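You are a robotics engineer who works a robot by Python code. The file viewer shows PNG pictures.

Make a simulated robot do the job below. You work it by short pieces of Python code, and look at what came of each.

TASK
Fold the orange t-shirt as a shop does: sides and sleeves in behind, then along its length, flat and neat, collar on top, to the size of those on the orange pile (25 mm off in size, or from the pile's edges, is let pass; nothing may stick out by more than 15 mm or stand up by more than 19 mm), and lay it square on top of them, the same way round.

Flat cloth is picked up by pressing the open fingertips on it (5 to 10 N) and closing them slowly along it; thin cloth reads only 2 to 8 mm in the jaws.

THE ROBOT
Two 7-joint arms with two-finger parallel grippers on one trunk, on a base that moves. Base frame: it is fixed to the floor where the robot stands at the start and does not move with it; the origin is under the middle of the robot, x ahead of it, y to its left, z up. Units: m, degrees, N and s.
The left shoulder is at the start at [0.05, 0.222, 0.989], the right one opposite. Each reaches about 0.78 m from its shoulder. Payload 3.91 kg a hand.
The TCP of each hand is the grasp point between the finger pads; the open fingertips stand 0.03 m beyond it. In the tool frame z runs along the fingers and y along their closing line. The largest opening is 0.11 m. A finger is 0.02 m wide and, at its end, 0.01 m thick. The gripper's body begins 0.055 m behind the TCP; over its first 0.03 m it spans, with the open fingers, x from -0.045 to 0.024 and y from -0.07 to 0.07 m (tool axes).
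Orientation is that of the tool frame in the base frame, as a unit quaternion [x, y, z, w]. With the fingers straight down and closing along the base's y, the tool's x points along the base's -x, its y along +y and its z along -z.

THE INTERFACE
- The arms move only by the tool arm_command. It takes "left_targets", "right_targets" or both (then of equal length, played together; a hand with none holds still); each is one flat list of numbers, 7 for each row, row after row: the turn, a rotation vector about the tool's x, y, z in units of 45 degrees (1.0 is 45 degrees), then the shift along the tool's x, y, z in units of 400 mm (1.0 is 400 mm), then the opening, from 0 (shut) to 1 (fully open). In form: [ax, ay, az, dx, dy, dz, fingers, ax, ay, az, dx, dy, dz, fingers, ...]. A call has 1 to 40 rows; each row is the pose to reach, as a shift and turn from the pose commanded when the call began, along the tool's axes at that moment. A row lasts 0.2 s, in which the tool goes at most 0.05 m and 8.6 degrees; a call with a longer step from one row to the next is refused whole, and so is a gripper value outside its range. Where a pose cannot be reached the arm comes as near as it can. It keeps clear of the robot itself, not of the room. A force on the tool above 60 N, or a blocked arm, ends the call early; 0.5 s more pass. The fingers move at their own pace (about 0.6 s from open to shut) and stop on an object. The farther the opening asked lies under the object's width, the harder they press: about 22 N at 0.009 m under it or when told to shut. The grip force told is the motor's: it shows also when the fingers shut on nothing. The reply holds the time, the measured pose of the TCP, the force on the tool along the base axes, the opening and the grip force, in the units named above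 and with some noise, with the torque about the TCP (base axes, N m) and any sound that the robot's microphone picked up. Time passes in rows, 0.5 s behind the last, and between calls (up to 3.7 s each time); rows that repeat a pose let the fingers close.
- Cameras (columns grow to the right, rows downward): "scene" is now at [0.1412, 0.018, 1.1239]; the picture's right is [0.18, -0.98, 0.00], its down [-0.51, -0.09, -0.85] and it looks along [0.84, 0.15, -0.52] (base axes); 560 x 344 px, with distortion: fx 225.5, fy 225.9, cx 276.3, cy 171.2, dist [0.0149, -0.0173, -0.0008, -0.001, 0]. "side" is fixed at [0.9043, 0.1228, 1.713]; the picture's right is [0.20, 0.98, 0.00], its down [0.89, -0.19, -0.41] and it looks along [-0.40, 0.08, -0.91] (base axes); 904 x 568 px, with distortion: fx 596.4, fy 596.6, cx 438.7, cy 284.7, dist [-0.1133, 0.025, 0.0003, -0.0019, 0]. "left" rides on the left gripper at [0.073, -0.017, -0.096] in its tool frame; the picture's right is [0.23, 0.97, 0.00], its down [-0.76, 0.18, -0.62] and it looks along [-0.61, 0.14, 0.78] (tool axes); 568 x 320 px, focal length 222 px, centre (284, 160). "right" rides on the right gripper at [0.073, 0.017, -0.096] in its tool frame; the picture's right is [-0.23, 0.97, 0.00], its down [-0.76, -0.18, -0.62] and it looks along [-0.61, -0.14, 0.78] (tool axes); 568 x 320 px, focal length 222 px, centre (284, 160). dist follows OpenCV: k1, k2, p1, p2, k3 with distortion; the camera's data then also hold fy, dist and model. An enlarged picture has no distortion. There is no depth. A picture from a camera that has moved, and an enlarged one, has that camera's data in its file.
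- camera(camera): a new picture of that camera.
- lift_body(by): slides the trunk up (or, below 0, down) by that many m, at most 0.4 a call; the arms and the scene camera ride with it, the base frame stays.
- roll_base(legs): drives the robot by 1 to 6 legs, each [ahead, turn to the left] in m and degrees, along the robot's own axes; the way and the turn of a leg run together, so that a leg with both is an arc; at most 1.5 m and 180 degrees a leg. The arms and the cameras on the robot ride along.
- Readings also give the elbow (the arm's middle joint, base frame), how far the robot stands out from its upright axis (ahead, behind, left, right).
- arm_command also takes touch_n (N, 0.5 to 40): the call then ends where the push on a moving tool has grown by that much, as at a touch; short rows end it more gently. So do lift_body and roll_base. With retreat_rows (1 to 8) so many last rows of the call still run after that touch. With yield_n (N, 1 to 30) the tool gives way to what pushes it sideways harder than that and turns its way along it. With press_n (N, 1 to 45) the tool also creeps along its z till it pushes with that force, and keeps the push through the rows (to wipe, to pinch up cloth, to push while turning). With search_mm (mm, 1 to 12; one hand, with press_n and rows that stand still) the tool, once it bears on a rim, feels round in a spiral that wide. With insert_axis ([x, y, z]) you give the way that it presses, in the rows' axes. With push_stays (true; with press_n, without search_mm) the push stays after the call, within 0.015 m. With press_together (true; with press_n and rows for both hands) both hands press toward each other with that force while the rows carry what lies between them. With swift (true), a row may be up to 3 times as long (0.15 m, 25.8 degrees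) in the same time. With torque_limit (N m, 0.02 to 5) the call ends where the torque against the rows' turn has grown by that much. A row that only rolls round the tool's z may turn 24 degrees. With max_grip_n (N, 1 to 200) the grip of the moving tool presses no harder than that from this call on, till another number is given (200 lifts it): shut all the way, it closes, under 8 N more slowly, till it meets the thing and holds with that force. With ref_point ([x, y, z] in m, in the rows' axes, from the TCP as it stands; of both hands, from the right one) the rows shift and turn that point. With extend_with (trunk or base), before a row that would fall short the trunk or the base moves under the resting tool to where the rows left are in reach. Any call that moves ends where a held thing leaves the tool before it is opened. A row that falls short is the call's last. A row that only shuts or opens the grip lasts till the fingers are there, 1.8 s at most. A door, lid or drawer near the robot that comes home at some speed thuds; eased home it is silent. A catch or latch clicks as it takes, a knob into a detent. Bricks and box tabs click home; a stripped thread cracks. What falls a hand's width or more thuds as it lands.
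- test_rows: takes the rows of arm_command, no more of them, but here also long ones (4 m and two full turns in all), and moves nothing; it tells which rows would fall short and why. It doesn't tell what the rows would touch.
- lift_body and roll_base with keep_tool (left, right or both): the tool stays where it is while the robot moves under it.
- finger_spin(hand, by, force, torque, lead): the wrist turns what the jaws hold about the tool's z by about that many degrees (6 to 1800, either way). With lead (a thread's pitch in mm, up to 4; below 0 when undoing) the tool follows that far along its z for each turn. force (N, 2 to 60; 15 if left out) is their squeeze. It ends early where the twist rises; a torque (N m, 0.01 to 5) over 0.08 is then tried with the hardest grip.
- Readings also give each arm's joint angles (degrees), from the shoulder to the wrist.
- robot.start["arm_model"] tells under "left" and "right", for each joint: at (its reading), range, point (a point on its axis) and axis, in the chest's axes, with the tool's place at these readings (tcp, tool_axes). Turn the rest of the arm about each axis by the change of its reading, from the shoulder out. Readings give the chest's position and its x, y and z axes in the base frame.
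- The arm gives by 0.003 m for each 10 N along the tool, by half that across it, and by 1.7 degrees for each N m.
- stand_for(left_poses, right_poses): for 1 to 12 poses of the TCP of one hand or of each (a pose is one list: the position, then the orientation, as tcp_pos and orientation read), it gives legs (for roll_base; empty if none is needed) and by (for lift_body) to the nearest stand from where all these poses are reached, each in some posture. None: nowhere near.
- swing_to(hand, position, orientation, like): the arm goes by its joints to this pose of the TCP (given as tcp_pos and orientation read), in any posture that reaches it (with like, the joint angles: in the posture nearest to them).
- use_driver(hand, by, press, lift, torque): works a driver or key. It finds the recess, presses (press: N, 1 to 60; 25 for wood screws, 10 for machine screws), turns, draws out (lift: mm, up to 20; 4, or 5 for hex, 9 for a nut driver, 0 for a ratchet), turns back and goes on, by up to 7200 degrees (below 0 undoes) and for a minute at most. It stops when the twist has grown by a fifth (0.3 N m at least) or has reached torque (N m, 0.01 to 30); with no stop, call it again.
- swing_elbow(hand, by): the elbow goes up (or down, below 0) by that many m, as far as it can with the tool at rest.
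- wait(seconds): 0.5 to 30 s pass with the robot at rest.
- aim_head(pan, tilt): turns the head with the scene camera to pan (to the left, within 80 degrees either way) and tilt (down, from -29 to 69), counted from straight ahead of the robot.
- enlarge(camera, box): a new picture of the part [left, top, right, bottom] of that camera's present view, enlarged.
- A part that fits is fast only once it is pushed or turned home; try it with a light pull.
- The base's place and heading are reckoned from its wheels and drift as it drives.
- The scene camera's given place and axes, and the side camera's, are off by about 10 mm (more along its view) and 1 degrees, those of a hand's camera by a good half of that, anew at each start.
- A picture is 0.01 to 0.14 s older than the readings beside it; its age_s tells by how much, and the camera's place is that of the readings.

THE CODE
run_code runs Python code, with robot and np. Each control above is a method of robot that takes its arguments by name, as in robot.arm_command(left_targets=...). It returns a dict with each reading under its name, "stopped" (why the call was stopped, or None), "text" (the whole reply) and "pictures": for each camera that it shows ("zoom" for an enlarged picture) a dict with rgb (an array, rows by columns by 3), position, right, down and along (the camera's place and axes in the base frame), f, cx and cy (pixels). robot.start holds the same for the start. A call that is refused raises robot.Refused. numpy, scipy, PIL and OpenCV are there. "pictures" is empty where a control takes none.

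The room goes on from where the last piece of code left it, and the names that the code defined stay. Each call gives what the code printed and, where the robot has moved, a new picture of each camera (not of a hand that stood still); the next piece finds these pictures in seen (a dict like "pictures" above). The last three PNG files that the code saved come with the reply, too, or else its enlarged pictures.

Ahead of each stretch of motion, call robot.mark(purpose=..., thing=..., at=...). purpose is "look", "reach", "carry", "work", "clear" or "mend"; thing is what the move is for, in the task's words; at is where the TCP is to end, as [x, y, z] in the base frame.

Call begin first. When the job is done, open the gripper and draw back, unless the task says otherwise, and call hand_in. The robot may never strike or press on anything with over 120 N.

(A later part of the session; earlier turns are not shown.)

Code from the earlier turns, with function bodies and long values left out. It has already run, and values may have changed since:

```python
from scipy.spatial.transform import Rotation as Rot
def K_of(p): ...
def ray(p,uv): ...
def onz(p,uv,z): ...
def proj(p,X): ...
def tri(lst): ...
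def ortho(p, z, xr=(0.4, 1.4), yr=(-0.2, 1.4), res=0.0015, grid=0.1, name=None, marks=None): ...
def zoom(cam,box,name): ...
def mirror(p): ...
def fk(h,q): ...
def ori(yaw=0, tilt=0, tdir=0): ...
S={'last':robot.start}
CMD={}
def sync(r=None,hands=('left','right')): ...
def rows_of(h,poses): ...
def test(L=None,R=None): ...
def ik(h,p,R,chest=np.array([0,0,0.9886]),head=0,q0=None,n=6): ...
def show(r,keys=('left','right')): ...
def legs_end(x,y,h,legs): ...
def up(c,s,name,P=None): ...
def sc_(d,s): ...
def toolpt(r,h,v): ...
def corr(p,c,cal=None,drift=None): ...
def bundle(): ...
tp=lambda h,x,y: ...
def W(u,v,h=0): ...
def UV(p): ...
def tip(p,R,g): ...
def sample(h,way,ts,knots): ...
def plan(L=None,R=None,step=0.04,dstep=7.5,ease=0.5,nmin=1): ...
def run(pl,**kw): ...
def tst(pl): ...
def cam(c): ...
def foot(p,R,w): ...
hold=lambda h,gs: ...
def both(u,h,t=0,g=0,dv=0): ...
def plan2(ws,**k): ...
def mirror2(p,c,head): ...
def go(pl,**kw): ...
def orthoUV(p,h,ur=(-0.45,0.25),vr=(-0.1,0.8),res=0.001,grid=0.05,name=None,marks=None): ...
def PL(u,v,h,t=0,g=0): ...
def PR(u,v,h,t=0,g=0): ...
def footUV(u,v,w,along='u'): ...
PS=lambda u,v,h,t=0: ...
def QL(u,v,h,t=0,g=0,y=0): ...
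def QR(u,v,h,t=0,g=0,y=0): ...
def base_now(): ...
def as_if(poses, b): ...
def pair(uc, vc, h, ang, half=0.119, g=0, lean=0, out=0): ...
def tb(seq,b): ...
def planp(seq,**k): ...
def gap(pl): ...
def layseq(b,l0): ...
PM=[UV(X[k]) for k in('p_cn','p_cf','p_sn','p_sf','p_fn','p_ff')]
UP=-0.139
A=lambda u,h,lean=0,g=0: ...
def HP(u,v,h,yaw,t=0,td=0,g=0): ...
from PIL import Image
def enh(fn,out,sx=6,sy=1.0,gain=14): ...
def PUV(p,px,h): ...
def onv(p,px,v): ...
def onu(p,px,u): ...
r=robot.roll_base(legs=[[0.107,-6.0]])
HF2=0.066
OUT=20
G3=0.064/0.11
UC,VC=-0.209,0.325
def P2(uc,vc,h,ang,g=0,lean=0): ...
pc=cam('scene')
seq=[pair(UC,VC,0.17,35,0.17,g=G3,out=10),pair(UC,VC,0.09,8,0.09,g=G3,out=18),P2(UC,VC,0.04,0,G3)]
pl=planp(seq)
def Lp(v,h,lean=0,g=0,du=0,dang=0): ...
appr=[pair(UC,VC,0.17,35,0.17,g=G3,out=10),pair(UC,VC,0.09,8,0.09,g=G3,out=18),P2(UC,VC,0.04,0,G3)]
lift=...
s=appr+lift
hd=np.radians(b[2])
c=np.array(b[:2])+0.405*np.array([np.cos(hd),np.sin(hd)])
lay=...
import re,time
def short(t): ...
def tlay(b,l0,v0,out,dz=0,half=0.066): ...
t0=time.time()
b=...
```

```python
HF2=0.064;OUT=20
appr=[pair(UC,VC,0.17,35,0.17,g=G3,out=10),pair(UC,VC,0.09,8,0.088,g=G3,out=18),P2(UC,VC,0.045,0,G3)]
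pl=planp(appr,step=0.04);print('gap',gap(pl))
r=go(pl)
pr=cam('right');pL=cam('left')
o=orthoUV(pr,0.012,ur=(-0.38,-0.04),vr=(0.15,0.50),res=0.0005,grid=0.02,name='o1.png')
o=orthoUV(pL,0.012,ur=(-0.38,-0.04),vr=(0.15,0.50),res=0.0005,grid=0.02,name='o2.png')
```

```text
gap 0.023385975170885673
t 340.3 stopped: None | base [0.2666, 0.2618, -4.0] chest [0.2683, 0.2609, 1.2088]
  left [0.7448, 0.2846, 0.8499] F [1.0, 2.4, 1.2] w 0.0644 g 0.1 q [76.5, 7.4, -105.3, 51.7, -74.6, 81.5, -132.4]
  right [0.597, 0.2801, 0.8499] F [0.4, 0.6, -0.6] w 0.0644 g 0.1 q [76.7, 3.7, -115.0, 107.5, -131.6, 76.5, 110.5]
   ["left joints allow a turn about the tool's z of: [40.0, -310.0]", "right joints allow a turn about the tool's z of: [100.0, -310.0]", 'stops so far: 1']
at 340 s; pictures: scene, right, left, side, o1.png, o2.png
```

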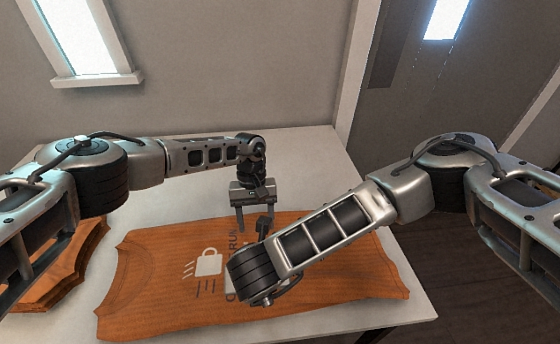

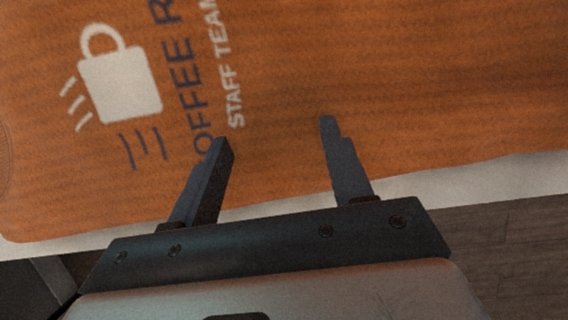

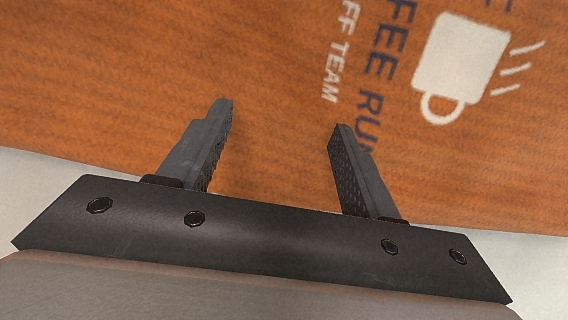

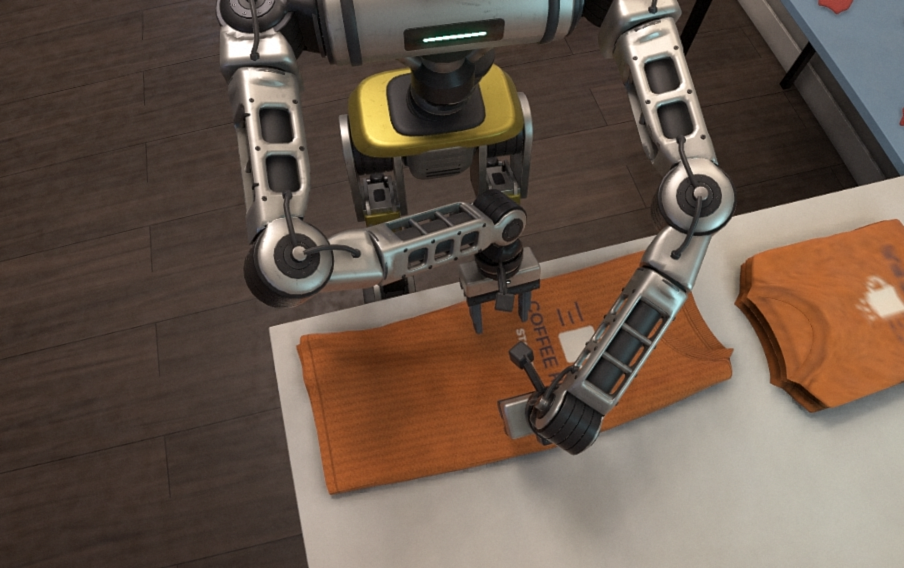

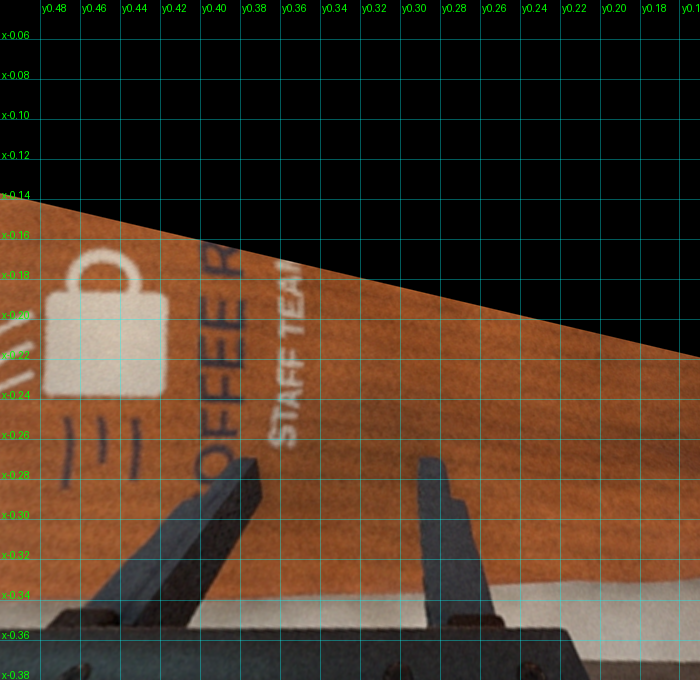

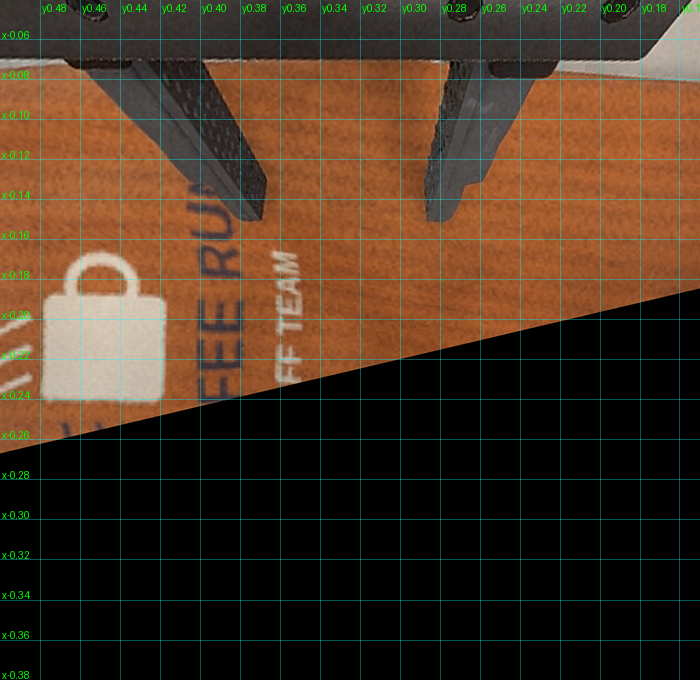

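```python
UC,VC=-0.205,0.3235
robot.mark(purpose='reach',thing='orange t-shirt',at=list(W(UC+HF2,VC,0.04)))
r=go(planp([P2(UC,VC,0.018,0,G3)],step=0.014))
r=run({h:hold(h,[G3]*8) for h in('left','right')},press_n=8)
ft=lambda: print([np.round(UV(CMD[h][0]+CMD[h][1].apply([0,0,0.03])),4) for h in('left','right')])
ft()
r=run({h:hold(h,list(np.linspace(G3,0,9)[1:])+[0]) for h in('left','right')},press_n=8,max_grip_n=20)
ft()
```

```text
t 341.7 stopped: None | base [0.2666, 0.2618, -4.0] chest [0.2683, 0.261, 1.2087]
  left [0.7489, 0.2837, 0.8228] F [0.3, 0.2, 2.4] w 0.0644 g 0.0 q [73.1, 4.1, -105.6, 44.1, -75.3, 80.3, -136.4]
  right [0.5998, 0.2789, 0.8232] F [0.1, -0.3, -0.4] w 0.0644 g 0.0 q [73.7, 3.3, -117.1, 103.7, -134.4, 73.9, 110.0]
   ["left joints allow a turn about the tool's z of: [30.0, -320.0]", "right joints allow a turn about the tool's z of: [90.0, -310.0]", 'stops so far: 1']
t 343.5 stopped: None | base [0.2666, 0.2618, -4.0] chest [0.2673, 0.2609, 1.2089]
  left [0.7465, 0.2835, 0.8155] F [1.5, 2.3, 8.9] w 0.0644 g 0.0 q [72.2, 3.8, -105.8, 43.4, -75.7, 79.6, -136.5]
  right [0.6019, 0.2792, 0.8162] F [-2.3, 0.0, 7.5] w 0.0644 g 0.0 q [72.9, 3.1, -117.5, 102.2, -135.0, 73.1, 109.4]
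  synced left [-0.0022  0.     -0.0077]
  synced right [ 0.0016  0.0001 -0.007 ]
   ["left joints allow a turn about the tool's z of: [30.0, -310.0]", "right joints allow a turn about the tool's z of: [90.0, -310.0]", 'stops so far: 1']
[array([-0.1431,  0.3236,  0.0103]), array([-0.2673,  0.3236,  0.011 ])]
t 347.0 stopped: None | base [0.2666, 0.2618, -4.0] chest [0.2673, 0.261, 1.2088]
  left [0.7452, 0.2831, 0.816] F [1.6, 1.9, 7.5] w 0.0073 g 15.1 q [72.3, 4.1, -105.6, 44.1, -75.6, 79.5, -136.5]
  right [0.6031, 0.2801, 0.8157] F [-0.4, 0.6, 9.1] w 0.0063 g 15.8 q [72.7, 3.1, -117.4, 101.9, -135.4, 73.0, 109.4]
  synced left [-0.0013 -0.0004  0.0005]
  synced right [ 0.0012  0.0009 -0.0005]
   ["left joints allow a turn about the tool's z of: [30.0, -310.0]", "right joints allow a turn about the tool's z of: [90.0, -310.0]", 'stops so far: 1']
[array([-0.1445,  0.3231,  0.0108]), array([-0.2659,  0.3245,  0.0106])]
at 347 s; pictures: scene, right, left, side
```

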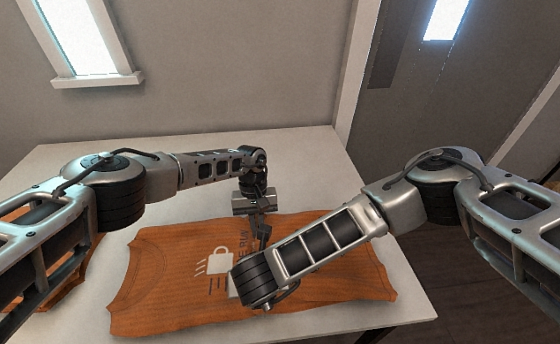

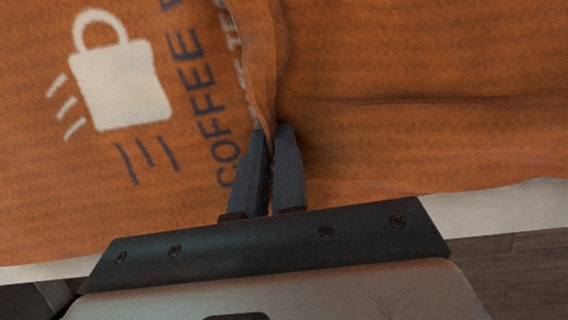

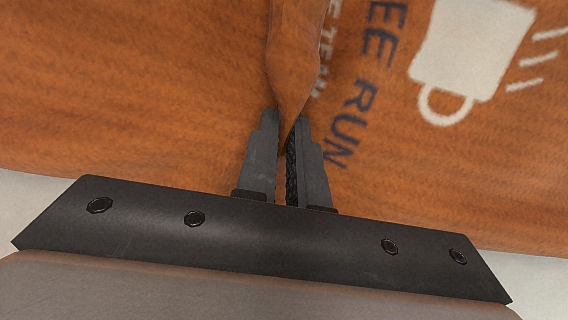

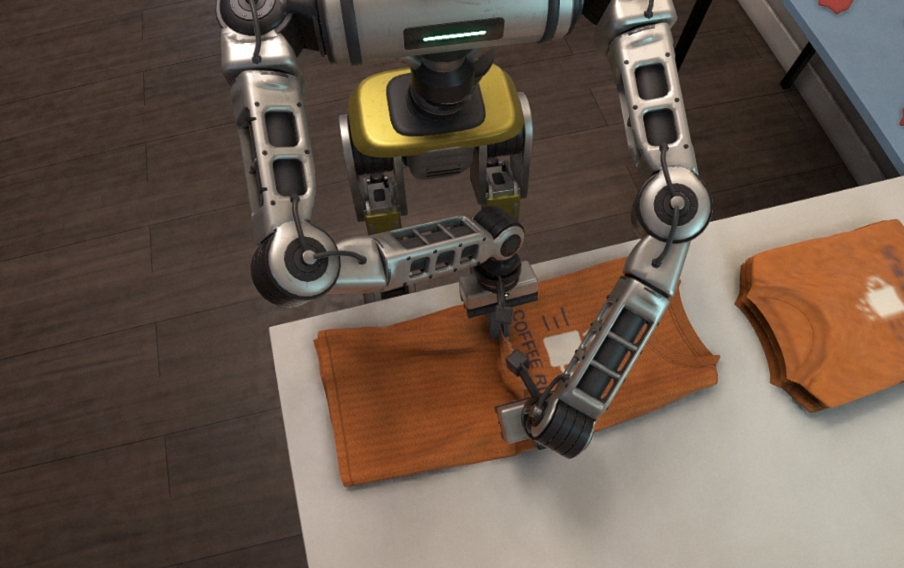

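```python
robot.mark(purpose='work',thing='orange t-shirt',at=list(W(UC,VC+0.02,0.46)))
HF2=0.0645
lift=[P2(UC,VC,0.05,0),P2(UC-0.003,VC,0.2,0),P2(UC-0.008,VC,0.35,0),P2(UC-0.008,VC,0.415,14),P2(UC-0.006,VC-0.012,0.436,48),P2(UC-0.004,VC-0.04,0.438,84)]
pl=planp(lift,step=0.03,dstep=6);print(len(pl['left']),gap(pl))
r=go(pl)
if r: sync(r);ft()
z=zoom('side',[380,200,700,450],'z1.png')
```

```text
29 0.020803049002720068
t 353.8 stopped: None | base [0.2666, 0.2618, -4.0] chest [0.2684, 0.261, 1.2088]
  left [0.6775, 0.3134, 1.2396] F [0.9, 0.0, 0.1] w 0.0069 g 14.1 q [131.5, 35.3, -104.8, 96.3, -45.3, 80.4, -32.1]
  right [0.6697, 0.1664, 1.2392] F [-0.2, -0.1, 0.3] w 0.0059 g 15.1 q [100.1, 30.1, -62.4, 95.4, -69.8, 102.3, -15.6]
   ["left joints allow a turn about the tool's z of: [150.0, -230.0]", "right joints allow a turn about the tool's z of: [230.0, -160.0]", 'stops so far: 1']
[array([-0.2023,  0.3456,  0.4343]), array([-0.2123,  0.2189,  0.434 ])]
at 354 s; pictures: scene, right, left, side, z1.png
```

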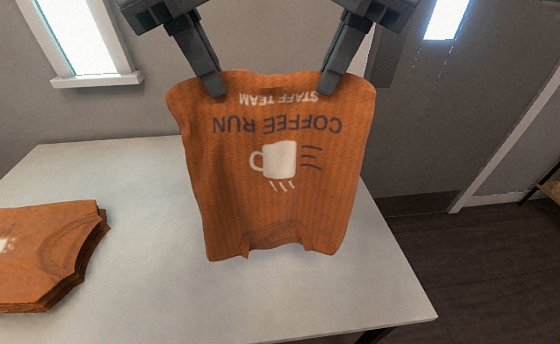

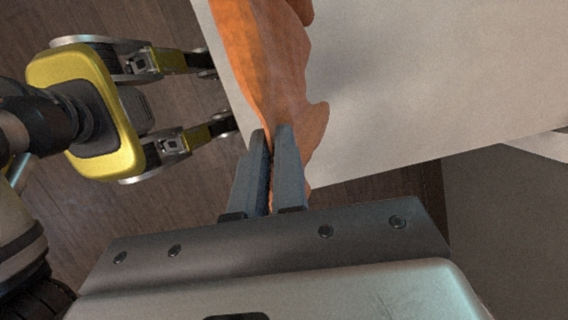

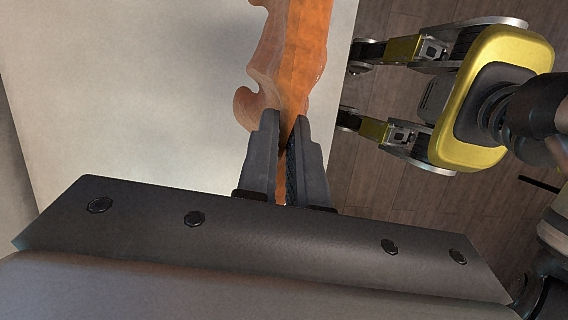

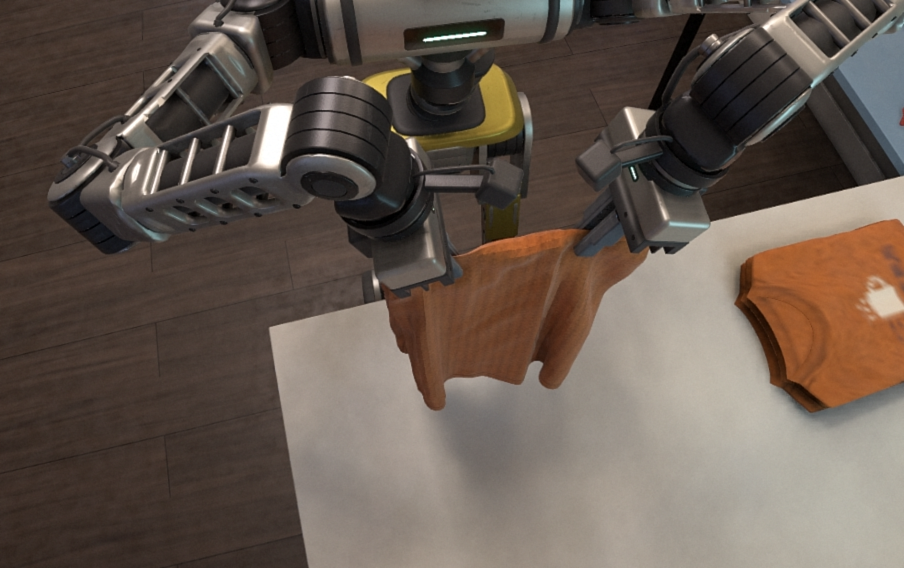

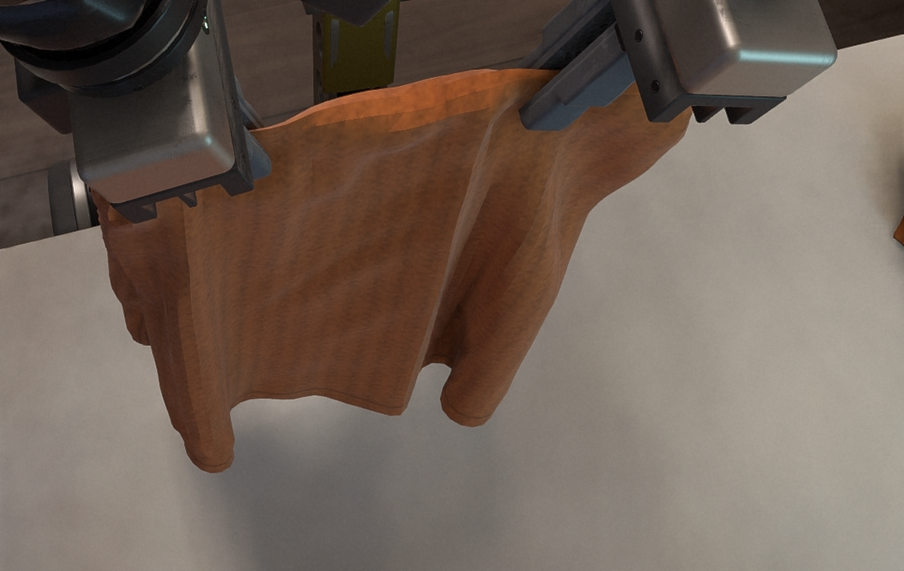

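```python
pz=corr(zoom('side',[370,290,630,450],'z1.png'),'side')
o=orthoUV(pz,0.135,ur=(-0.30,-0.08),vr=(0.10,0.46),res=0.0004,grid=0.02,name='o1.png')
z=corr(zoom('scene',[140,55,410,275],'z2.png'),'scene')
pc=cam('scene')
for n,px in[('top L',(167,93)),('top R',(376,90)),('mid L',(193,190)),('mid R',(356,190)),('sh L',(208,261)),('sh R',(333,255)),('tip L',(247,259)),('tip R',(306,252))]:
    print(n,onu(pc,px,-0.215),onu(pc,px,-0.23))
a=zoom('left',[200,0,380,150],'z3.png');b=zoom('right',[190,0,370,150],'z4.png')
Image.fromarray(np.hstack([a['rgb'],b['rgb']])).save('z5.png');Image.open('o1.png').save('a1.png');Image.open('z2.png').save('a2.png')
```

```text
top L [-0.215  0.405  0.443] [-0.23   0.399  0.449]
top R [-0.215  0.148  0.43 ] [-0.23   0.157  0.437]
mid L [-0.215  0.418  0.28 ] [-0.23   0.411  0.295]
mid R [-0.215  0.13   0.238] [-0.23   0.14   0.256]
sh L [-0.215  0.446  0.037] [-0.23   0.438  0.066]
sh R [-0.215  0.134 -0.012] [-0.23   0.144  0.02 ]
tip L [-0.215  0.355  0.023] [-0.23   0.353  0.053]
tip R [-0.215  0.209  0.022] [-0.23   0.214  0.052]
at 355 s; pictures: z5.png, a1.png, a2.png
```

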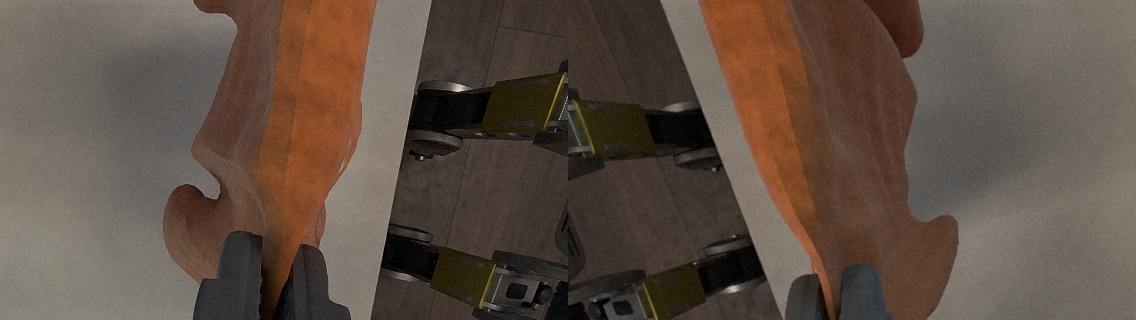

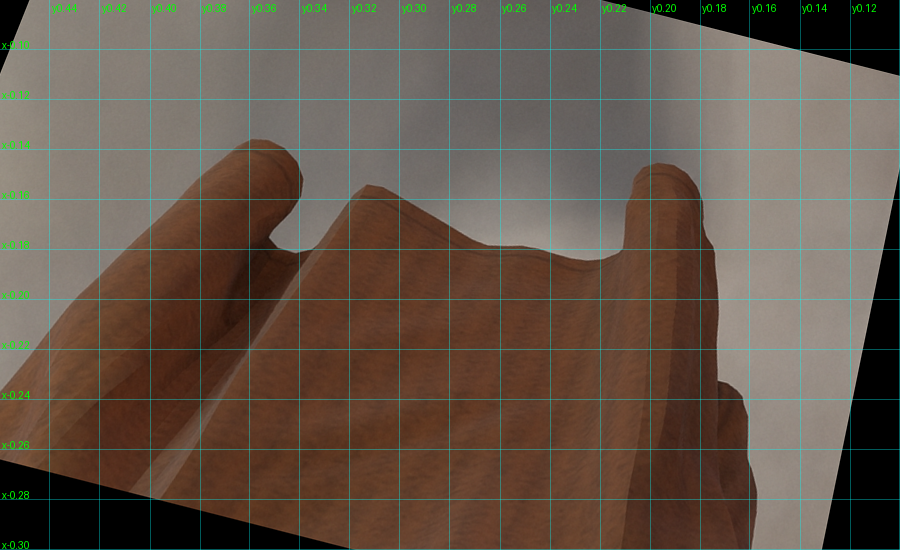

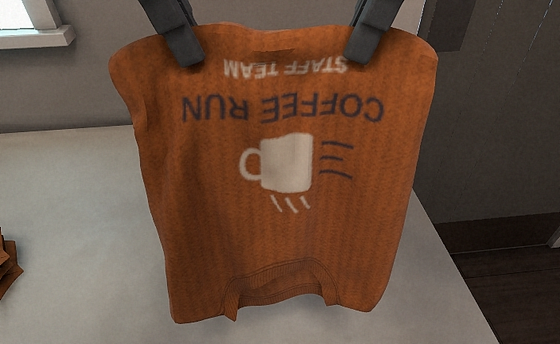

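```python
z=corr(zoom('side',[440,110,680,260],'z1.png'),'side')
r=S['last']
for h in('left','right'):
    print(h,np.round(UV(toolpt(r,h,[0.073,-0.017 if h=='left' else 0.017,-0.096])),3),np.round(UV(toolpt(r,h,[0.102,-0.017 if h=='left' else 0.017,-0.112])),3))
def P3(uc,vc,h,ang,out,yaw=0,dl=0,lean=0,half=None,g=0):
    res=[];half=half or HF2
    a=np.radians(ang+1.7);ax=np.array([np.cos(a),np.sin(a),0])
    for s,yw in((1,ang),(-1,ang-180)):
        d=np.array([np.cos(np.radians(ang)),np.sin(np.radians(ang))])*half*s
        Rm=Rot.from_euler('z',yaw,degrees=True)*ori(yw+1.7,out,ang+1.7+(180 if s>0 else 0))
        res.append(tip(W(uc+d[0],vc+d[1],h),Rot.from_rotvec(ax*np.radians(lean+s*dl))*Rm,g))
    return res
for out in(17,15,13,10,6):
    for yw,dl in((0,0),(8,0),(8,6),(8,-6)):
        pl=planp([P3(-0.2075,0.2822,0.434,85.5,out,yw,dl,half=0.0635)])
        print(out,yw,dl,round(gap(pl),3),short(test(pl['left'],pl['right'])))
```

```text
left [-0.187  0.317  0.577] [-0.189  0.295  0.602]
right [-0.192  0.243  0.577] [-0.189  0.265  0.602]
17 0 0 0.005 OK
17 8 0 0.007 OK
17 8 6 0.017 OK
17 8 -6 0.011 OK
15 0 0 -0.006 OK
15 8 0 -0.003 OK
15 8 6 0.012 OK
15 8 -6 0.001 OK
13 0 0 -0.017 OK
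13 8 0 -0.012 OK
13 8 6 0.007 OK
13 8 -6 -0.009 OK
10 0 0 -0.033 OK
10 8 0 -0.023 OK
10 8 6 -0.001 OK
10 8 -6 -0.023 OK
6 0 0 -0.03 OK
6 8 0 -0.027 OK
6 8 6 -0.006 OK
6 8 -6 -0.027 OK
at 355 s; pictures: scene, side, z1.png
```

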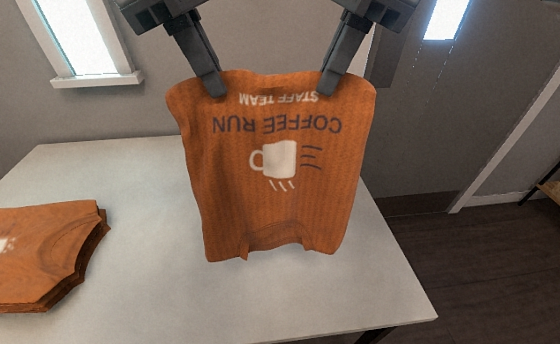

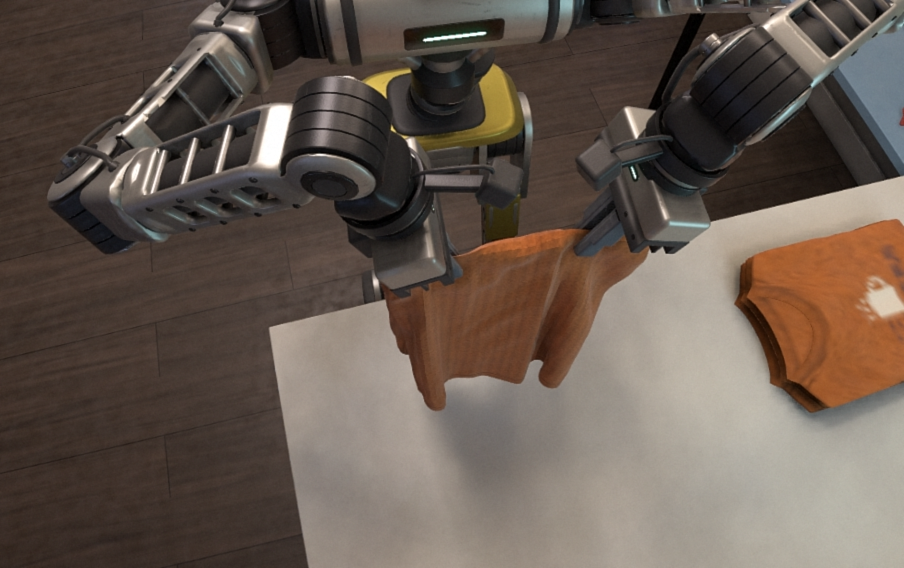

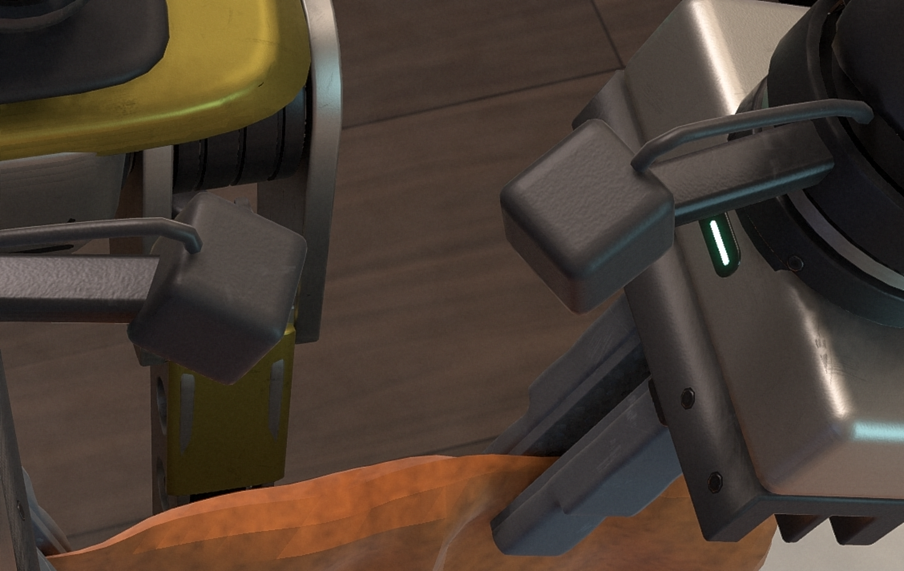

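```python
for out in(12,8,4):
    for yw,dl in((0,10),(4,10),(0,13),(6,12)):
        pl=planp([P3(-0.2075,0.2822,0.434,85.5,19,yw,dl*0.8,half=0.0635),P3(-0.2075,0.2822,0.434,85.5,out,yw,dl,half=0.0635)],dstep=2)
        print(out,yw,dl,round(gap(pl),3),round(gap({h:pl[h][-1:] for h in pl}),3),short(test(pl['left'],pl['right'])))
```

```text
12 0 10 0.016 0.016 OK
12 4 10 0.02 0.023 OK
12 0 13 0.02 0.032 OK
12 6 12 0.02 0.037 OK
8 0 10 0.011 0.011 OK
8 4 10 0.019 0.02 OK
8 0 13 0.02 0.027 OK
8 6 12 0.02 0.028 OK
4 0 10 0.004 0.004 OK
4 4 10 0.005 0.005 OK
4 0 13 0.012 0.012 OK
4 6 12 0.012 0.012 OK
at 355 s; pictures: scene, side
```

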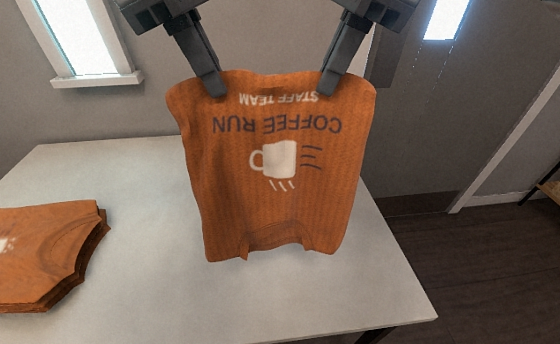

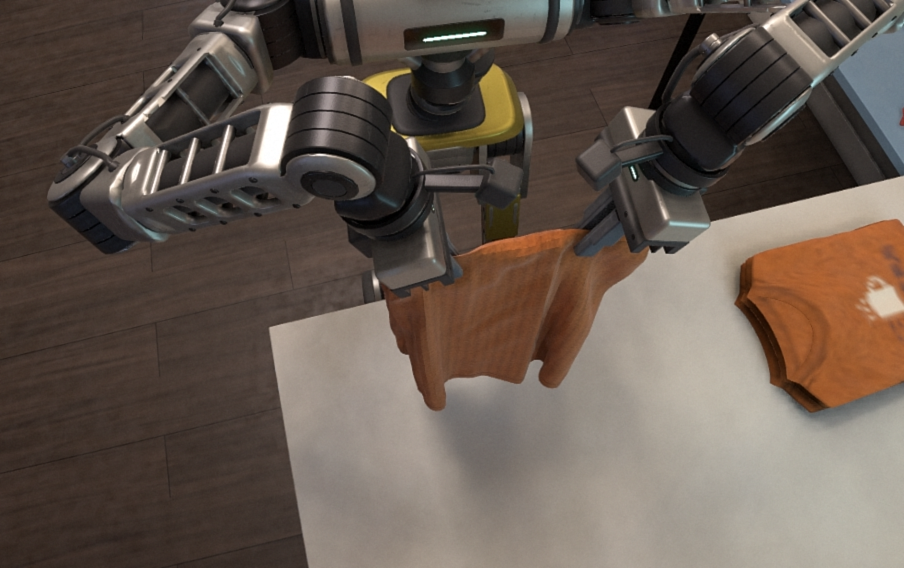

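```python
robot.mark(purpose='work',thing='orange t-shirt',at=list(W(-0.2023,0.348,0.464)))
pl=planp([P3(-0.2075,0.2822,0.434,85.5,18.5,1.5,8.5,half=0.0643),P3(-0.2075,0.2822,0.434,85.5,9,2,11,half=0.0665)],dstep=3)
print(gap(pl));r=go(pl)
pz=corr(zoom('side',[370,290,630,450],'z1.png'),'side')
o=orthoUV(pz,0.135,ur=(-0.30,-0.08),vr=(0.10,0.46),res=0.0004,grid=0.02,name='a1.png')
z=corr(zoom('scene',[140,55,410,275],'a2.png'),'scene')
```

```text
0.020092117395191487
t 356.5 stopped: None | base [0.2666, 0.2618, -4.0] chest [0.2685, 0.261, 1.2089]
  left [0.6822, 0.3113, 1.2401] F [1.0, -0.1, -0.8] w 0.0069 g 14.4 q [130.2, 25.4, -107.0, 83.8, -40.9, 94.2, -29.8]
  right [0.6643, 0.1697, 1.2404] F [0.2, 0.0, 0.0] w 0.0059 g 14.2 q [108.9, 28.6, -70.6, 100.7, -75.4, 102.4, -16.9]
   ["left joints allow a turn about the tool's z of: [150.0, -220.0]", "right joints allow a turn about the tool's z of: [230.0, -150.0]", 'stops so far: 1']
at 357 s; pictures: scene, right, left, side, z1.png, a1.png, a2.png
```

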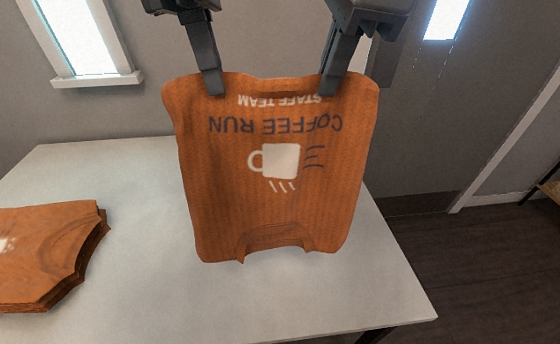

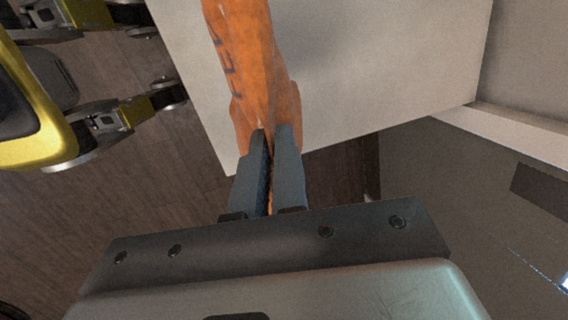

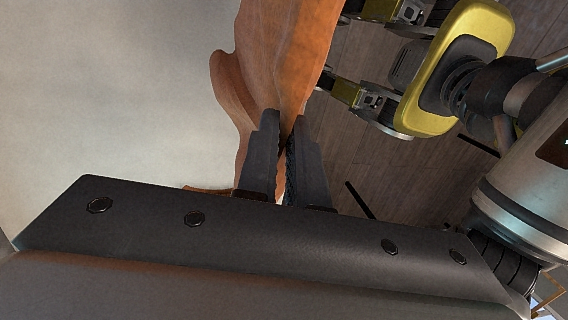

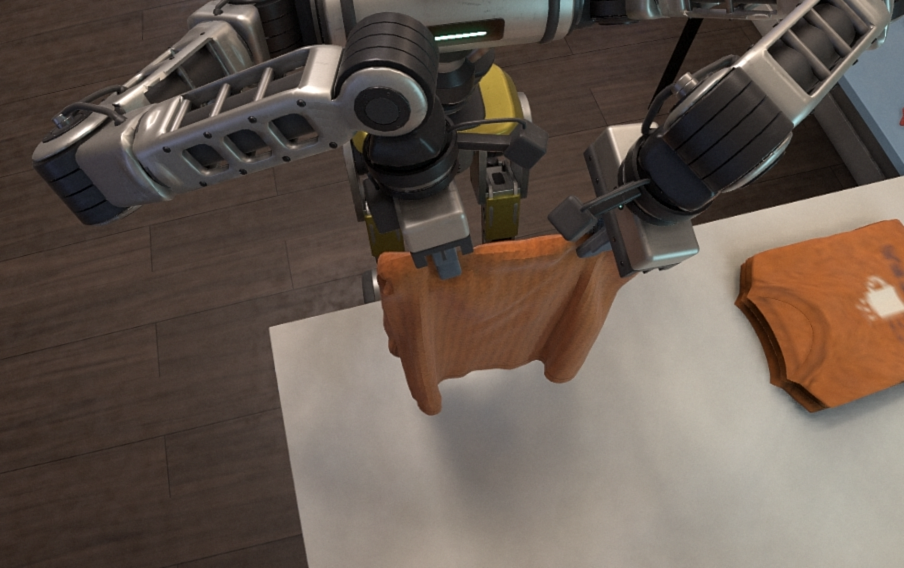

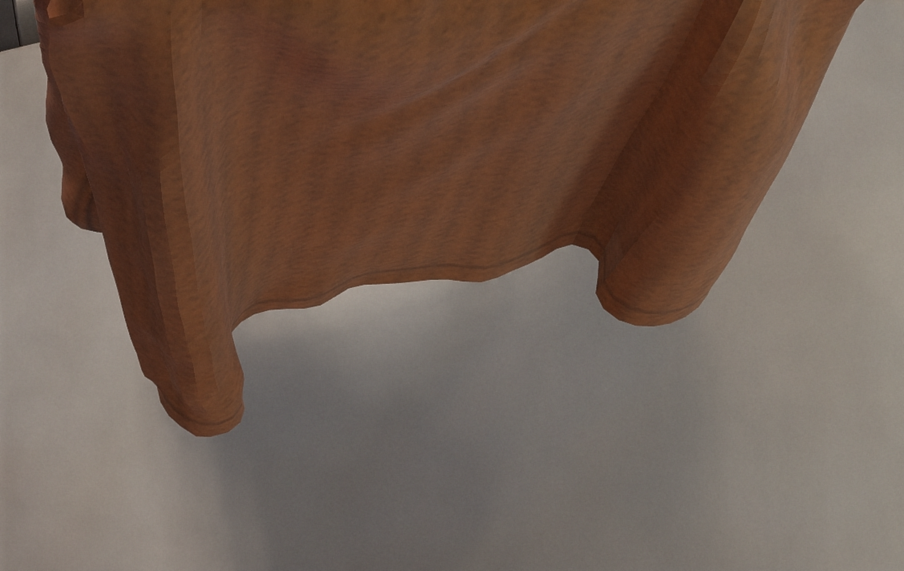

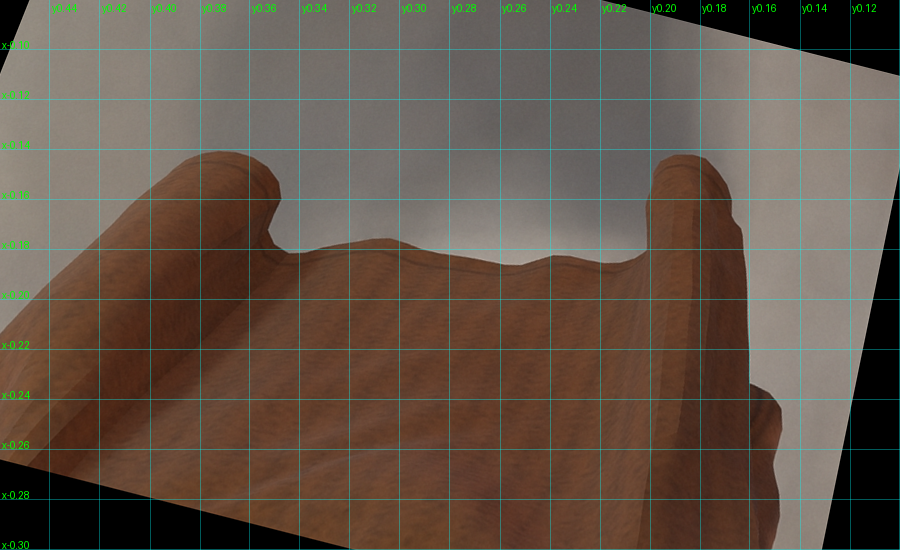

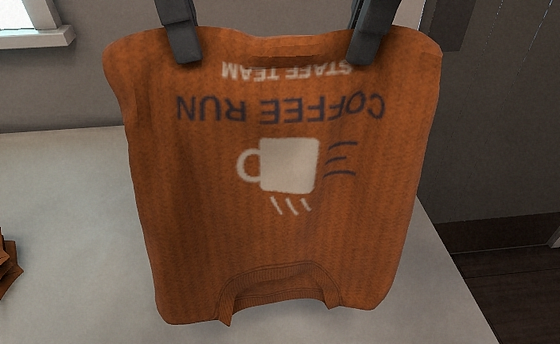

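```python
HF2=0.0665
def L3(v,h,lean=0,ang=180,du=0,out=9,yaw=2,dl=11,g=0,half=None): return P3(UP+du,v,h,ang,out,yaw,dl,lean,half=half,g=g)
def tlay3(b,l0,v0,le):
    hd=np.radians(b[2]);c=np.array(b[:2])+0.405*np.array([np.cos(hd),np.sin(hd)])
    seq=[P3(c[0],c[1],0.434,91+b[2],9,2,11),L3(0.87,0.432,l0/2,155,-0.01),L3(v0+0.02,0.425,l0,178),L3(v0,0.375,l0),L3(v0+0.02,0.338,l0),L3(0.80,0.332,l0*.7),L3(0.87,0.288,l0*.5),L3(0.94,0.232,le),L3(1.01,0.162,le),L3(1.084,0.07,le),L3(1.11,0.078,le-5)]
    return short(test(as_if([s[0] for s in seq],b),as_if([s[1] for s in seq],b)))
for b in[(-0.565,0.84,30),(-0.565,0.86,30),(-0.575,0.86,25),(-0.565,0.88,26)]:
    for l0 in(12,22,32):
        print(b,l0,tlay3(b,l0,0.70,8))
b0=base_now()
for legs in([[0,96.5],[0.41,0],[0.15,-49],[0,-12]],[[0,94],[0.42,0],[0.135,-58.3]]): print(legs_end(*b0,legs))
```

```text
(-0.565, 0.84, 30) 12 l 3, 4 the arm would meet the
(-0.565, 0.84, 30) 22 OK
(-0.565, 0.84, 30) 32 OK
(-0.565, 0.86, 30) 12 l 3, 4, 5 the arm would meet the
(-0.565, 0.86, 30) 22 OK
(-0.565, 0.86, 30) 32 OK
(-0.575, 0.86, 25) 12 l 4 the arm would meet the
(-0.575, 0.86, 25) 22 OK
(-0.575, 0.86, 25) 32 OK
(-0.565, 0.88, 26) 12 l 3, 4, 5 the arm would meet the
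(-0.565, 0.88, 26) 22 OK
(-0.565, 0.88, 26) 32 OK
[-0.5587  0.8584 29.8   ]
[-0.5327  0.8461 30.    ]
at 357 s; pictures: scene, side
```

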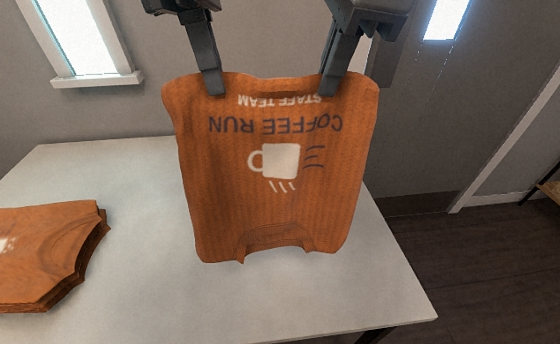

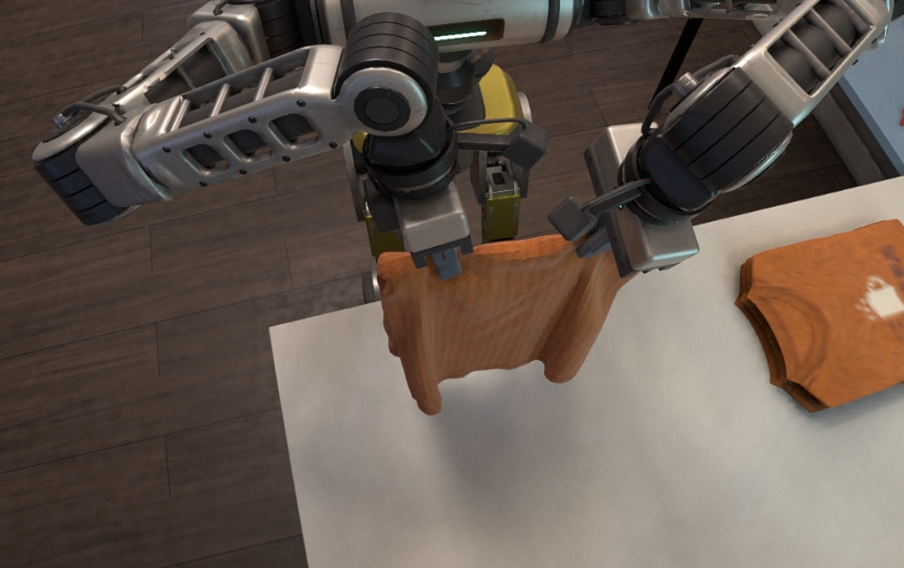

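```python
legs=[[0,96.5],[0.425,0],[0.125,-49],[0,-13.5]];print(legs_end(*base_now(),legs))
robot.mark(purpose='carry',thing='orange t-shirt',at=list(W(-0.24,1.10,0.464)))
r=robot.roll_base(legs=legs);show(r);sync(r);print(base_now());ft()
print([l for l in r['text'].split('\n') if not l.startswith(('left_','right_'))])
z=corr(zoom('scene',[140,55,410,275],'a2.png'),'scene')
```

```text
[-0.5686  0.8512 28.3   ]
t 367.5 stopped: None | base [0.2889, 0.802, 31.4] chest [0.2849, 0.8001, 1.2089]
  left [0.5938, 1.0796, 1.2401] F [0.6, -1.1, 0.0] w 0.0066 g 13.2 q [130.0, 25.5, -106.7, 83.9, -41.1, 94.2, -30.0]
  right [0.661, 0.9534, 1.2404] F [0.2, -0.6, -0.5] w 0.0056 g 14.5 q [108.8, 28.7, -70.5, 100.9, -75.4, 102.5, -16.5]
[-0.579   0.8537 29.7   ]
[array([-0.2642,  1.1171,  0.434 ]), array([-0.1962,  1.0025,  0.4343])]
['clock: 367.5', 'trunk travel left (down, up): [-0.451, 0.032]', 'robot x, y, heading: [0.2889, 0.802, 31.4]', 'stands out: [0.5, 0.29, 0.4, 0.41]', 'chest position: [0.2849, 0.8001, 1.2089]', 'chest axes: [[0.8542, 0.52, -0.0001], [-0.52, 0.8542, -0.0001], [0.0, 0.0001, 1.0]]', 'head pan, tilt: [-1.8, 43.0]', 'stops so far: 1']
at 368 s; pictures: scene, right, left, side, a2.png
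```

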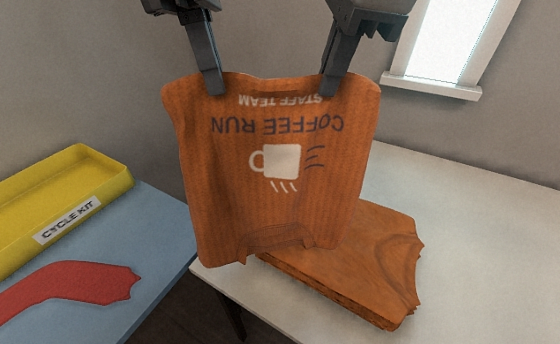

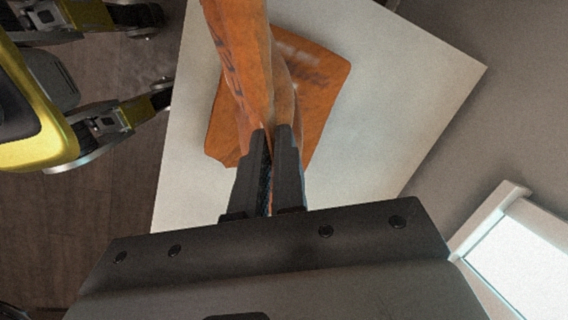

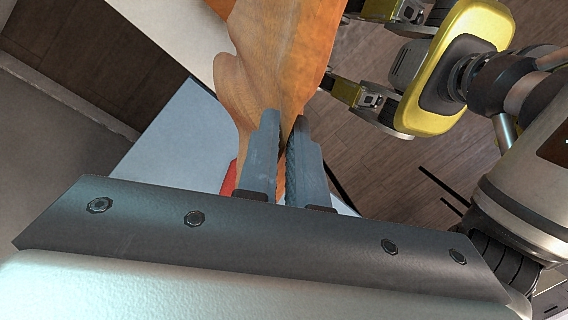

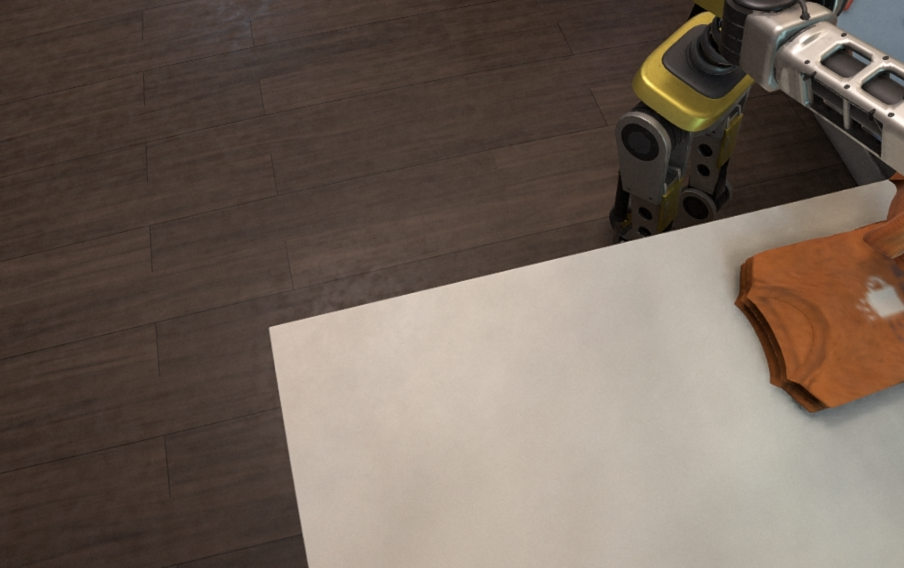

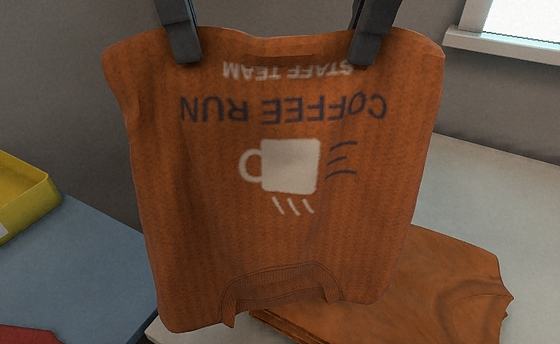

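```python
pz=corr(zoom('scene',[240,170,450,344],'z1.png'),'scene')
o=orthoUV(pz,0.055,ur=(-0.34,0.06),vr=(0.70,1.15),res=0.0006,grid=0.02,name='a1.png',marks=[p[:2] for p in PM])
pr=cam('right')
o=orthoUV(pr,0.055,ur=(-0.34,0.06),vr=(0.70,1.15),res=0.0006,grid=0.02,name='a2.png',marks=[p[:2] for p in PM])
```

```text
at 371 s; pictures: z1.png, a1.png, a2.png
```

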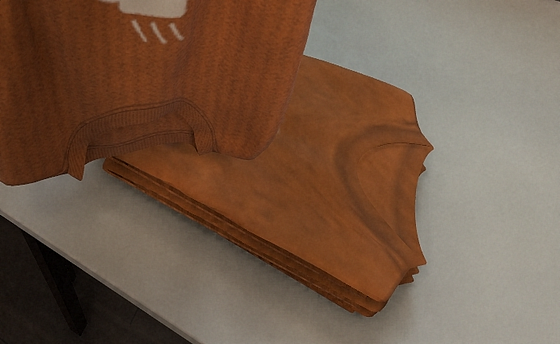

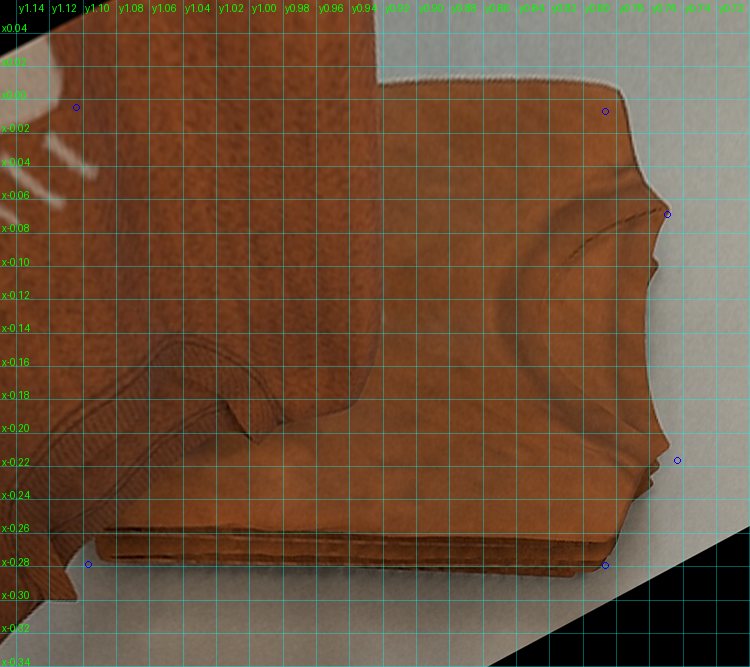

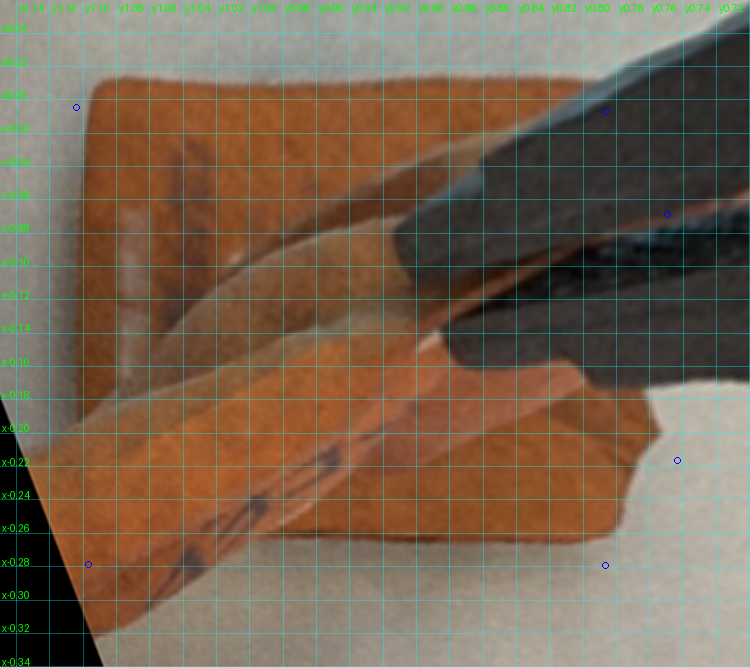

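```python
UP=-0.126
robot.mark(purpose='carry',thing='orange t-shirt',at=list(W(UP-HF2,0.68,0.39)))
for v0,l0 in((0.675,26),(0.675,32),(0.685,28)):
    seq=[L3(0.96,0.434,5,138,-0.05),L3(0.84,0.432,15,162,-0.008),L3(v0+0.035,0.422,l0,179),L3(v0,0.385,l0),L3(v0+0.003,0.35,l0)]
    rest=[L3(v0+0.02,0.332,l0),L3(0.80,0.322,l0*.75),L3(0.87,0.28,l0*.55),L3(0.94,0.225,10),L3(1.01,0.158,8),L3(1.078,0.075,8),L3(1.11,0.08,3)]
    pl=planp(seq,step=0.03,dstep=5)
    print(v0,l0,len(pl['left']),round(gap(pl),3),short(test(pl['left'],pl['right'])),'|',short(test([s[0] for s in seq+rest],[s[1] for s in seq+rest])))
```

```text
0.675 26 19 0.018 l 16, 17, 18, 19 the arm would meet the | l 4, 5 the arm would meet the
0.675 32 19 0.018 OK | OK
0.685 28 18 0.018 OK | OK
at 371 s; pictures: scene, side
```

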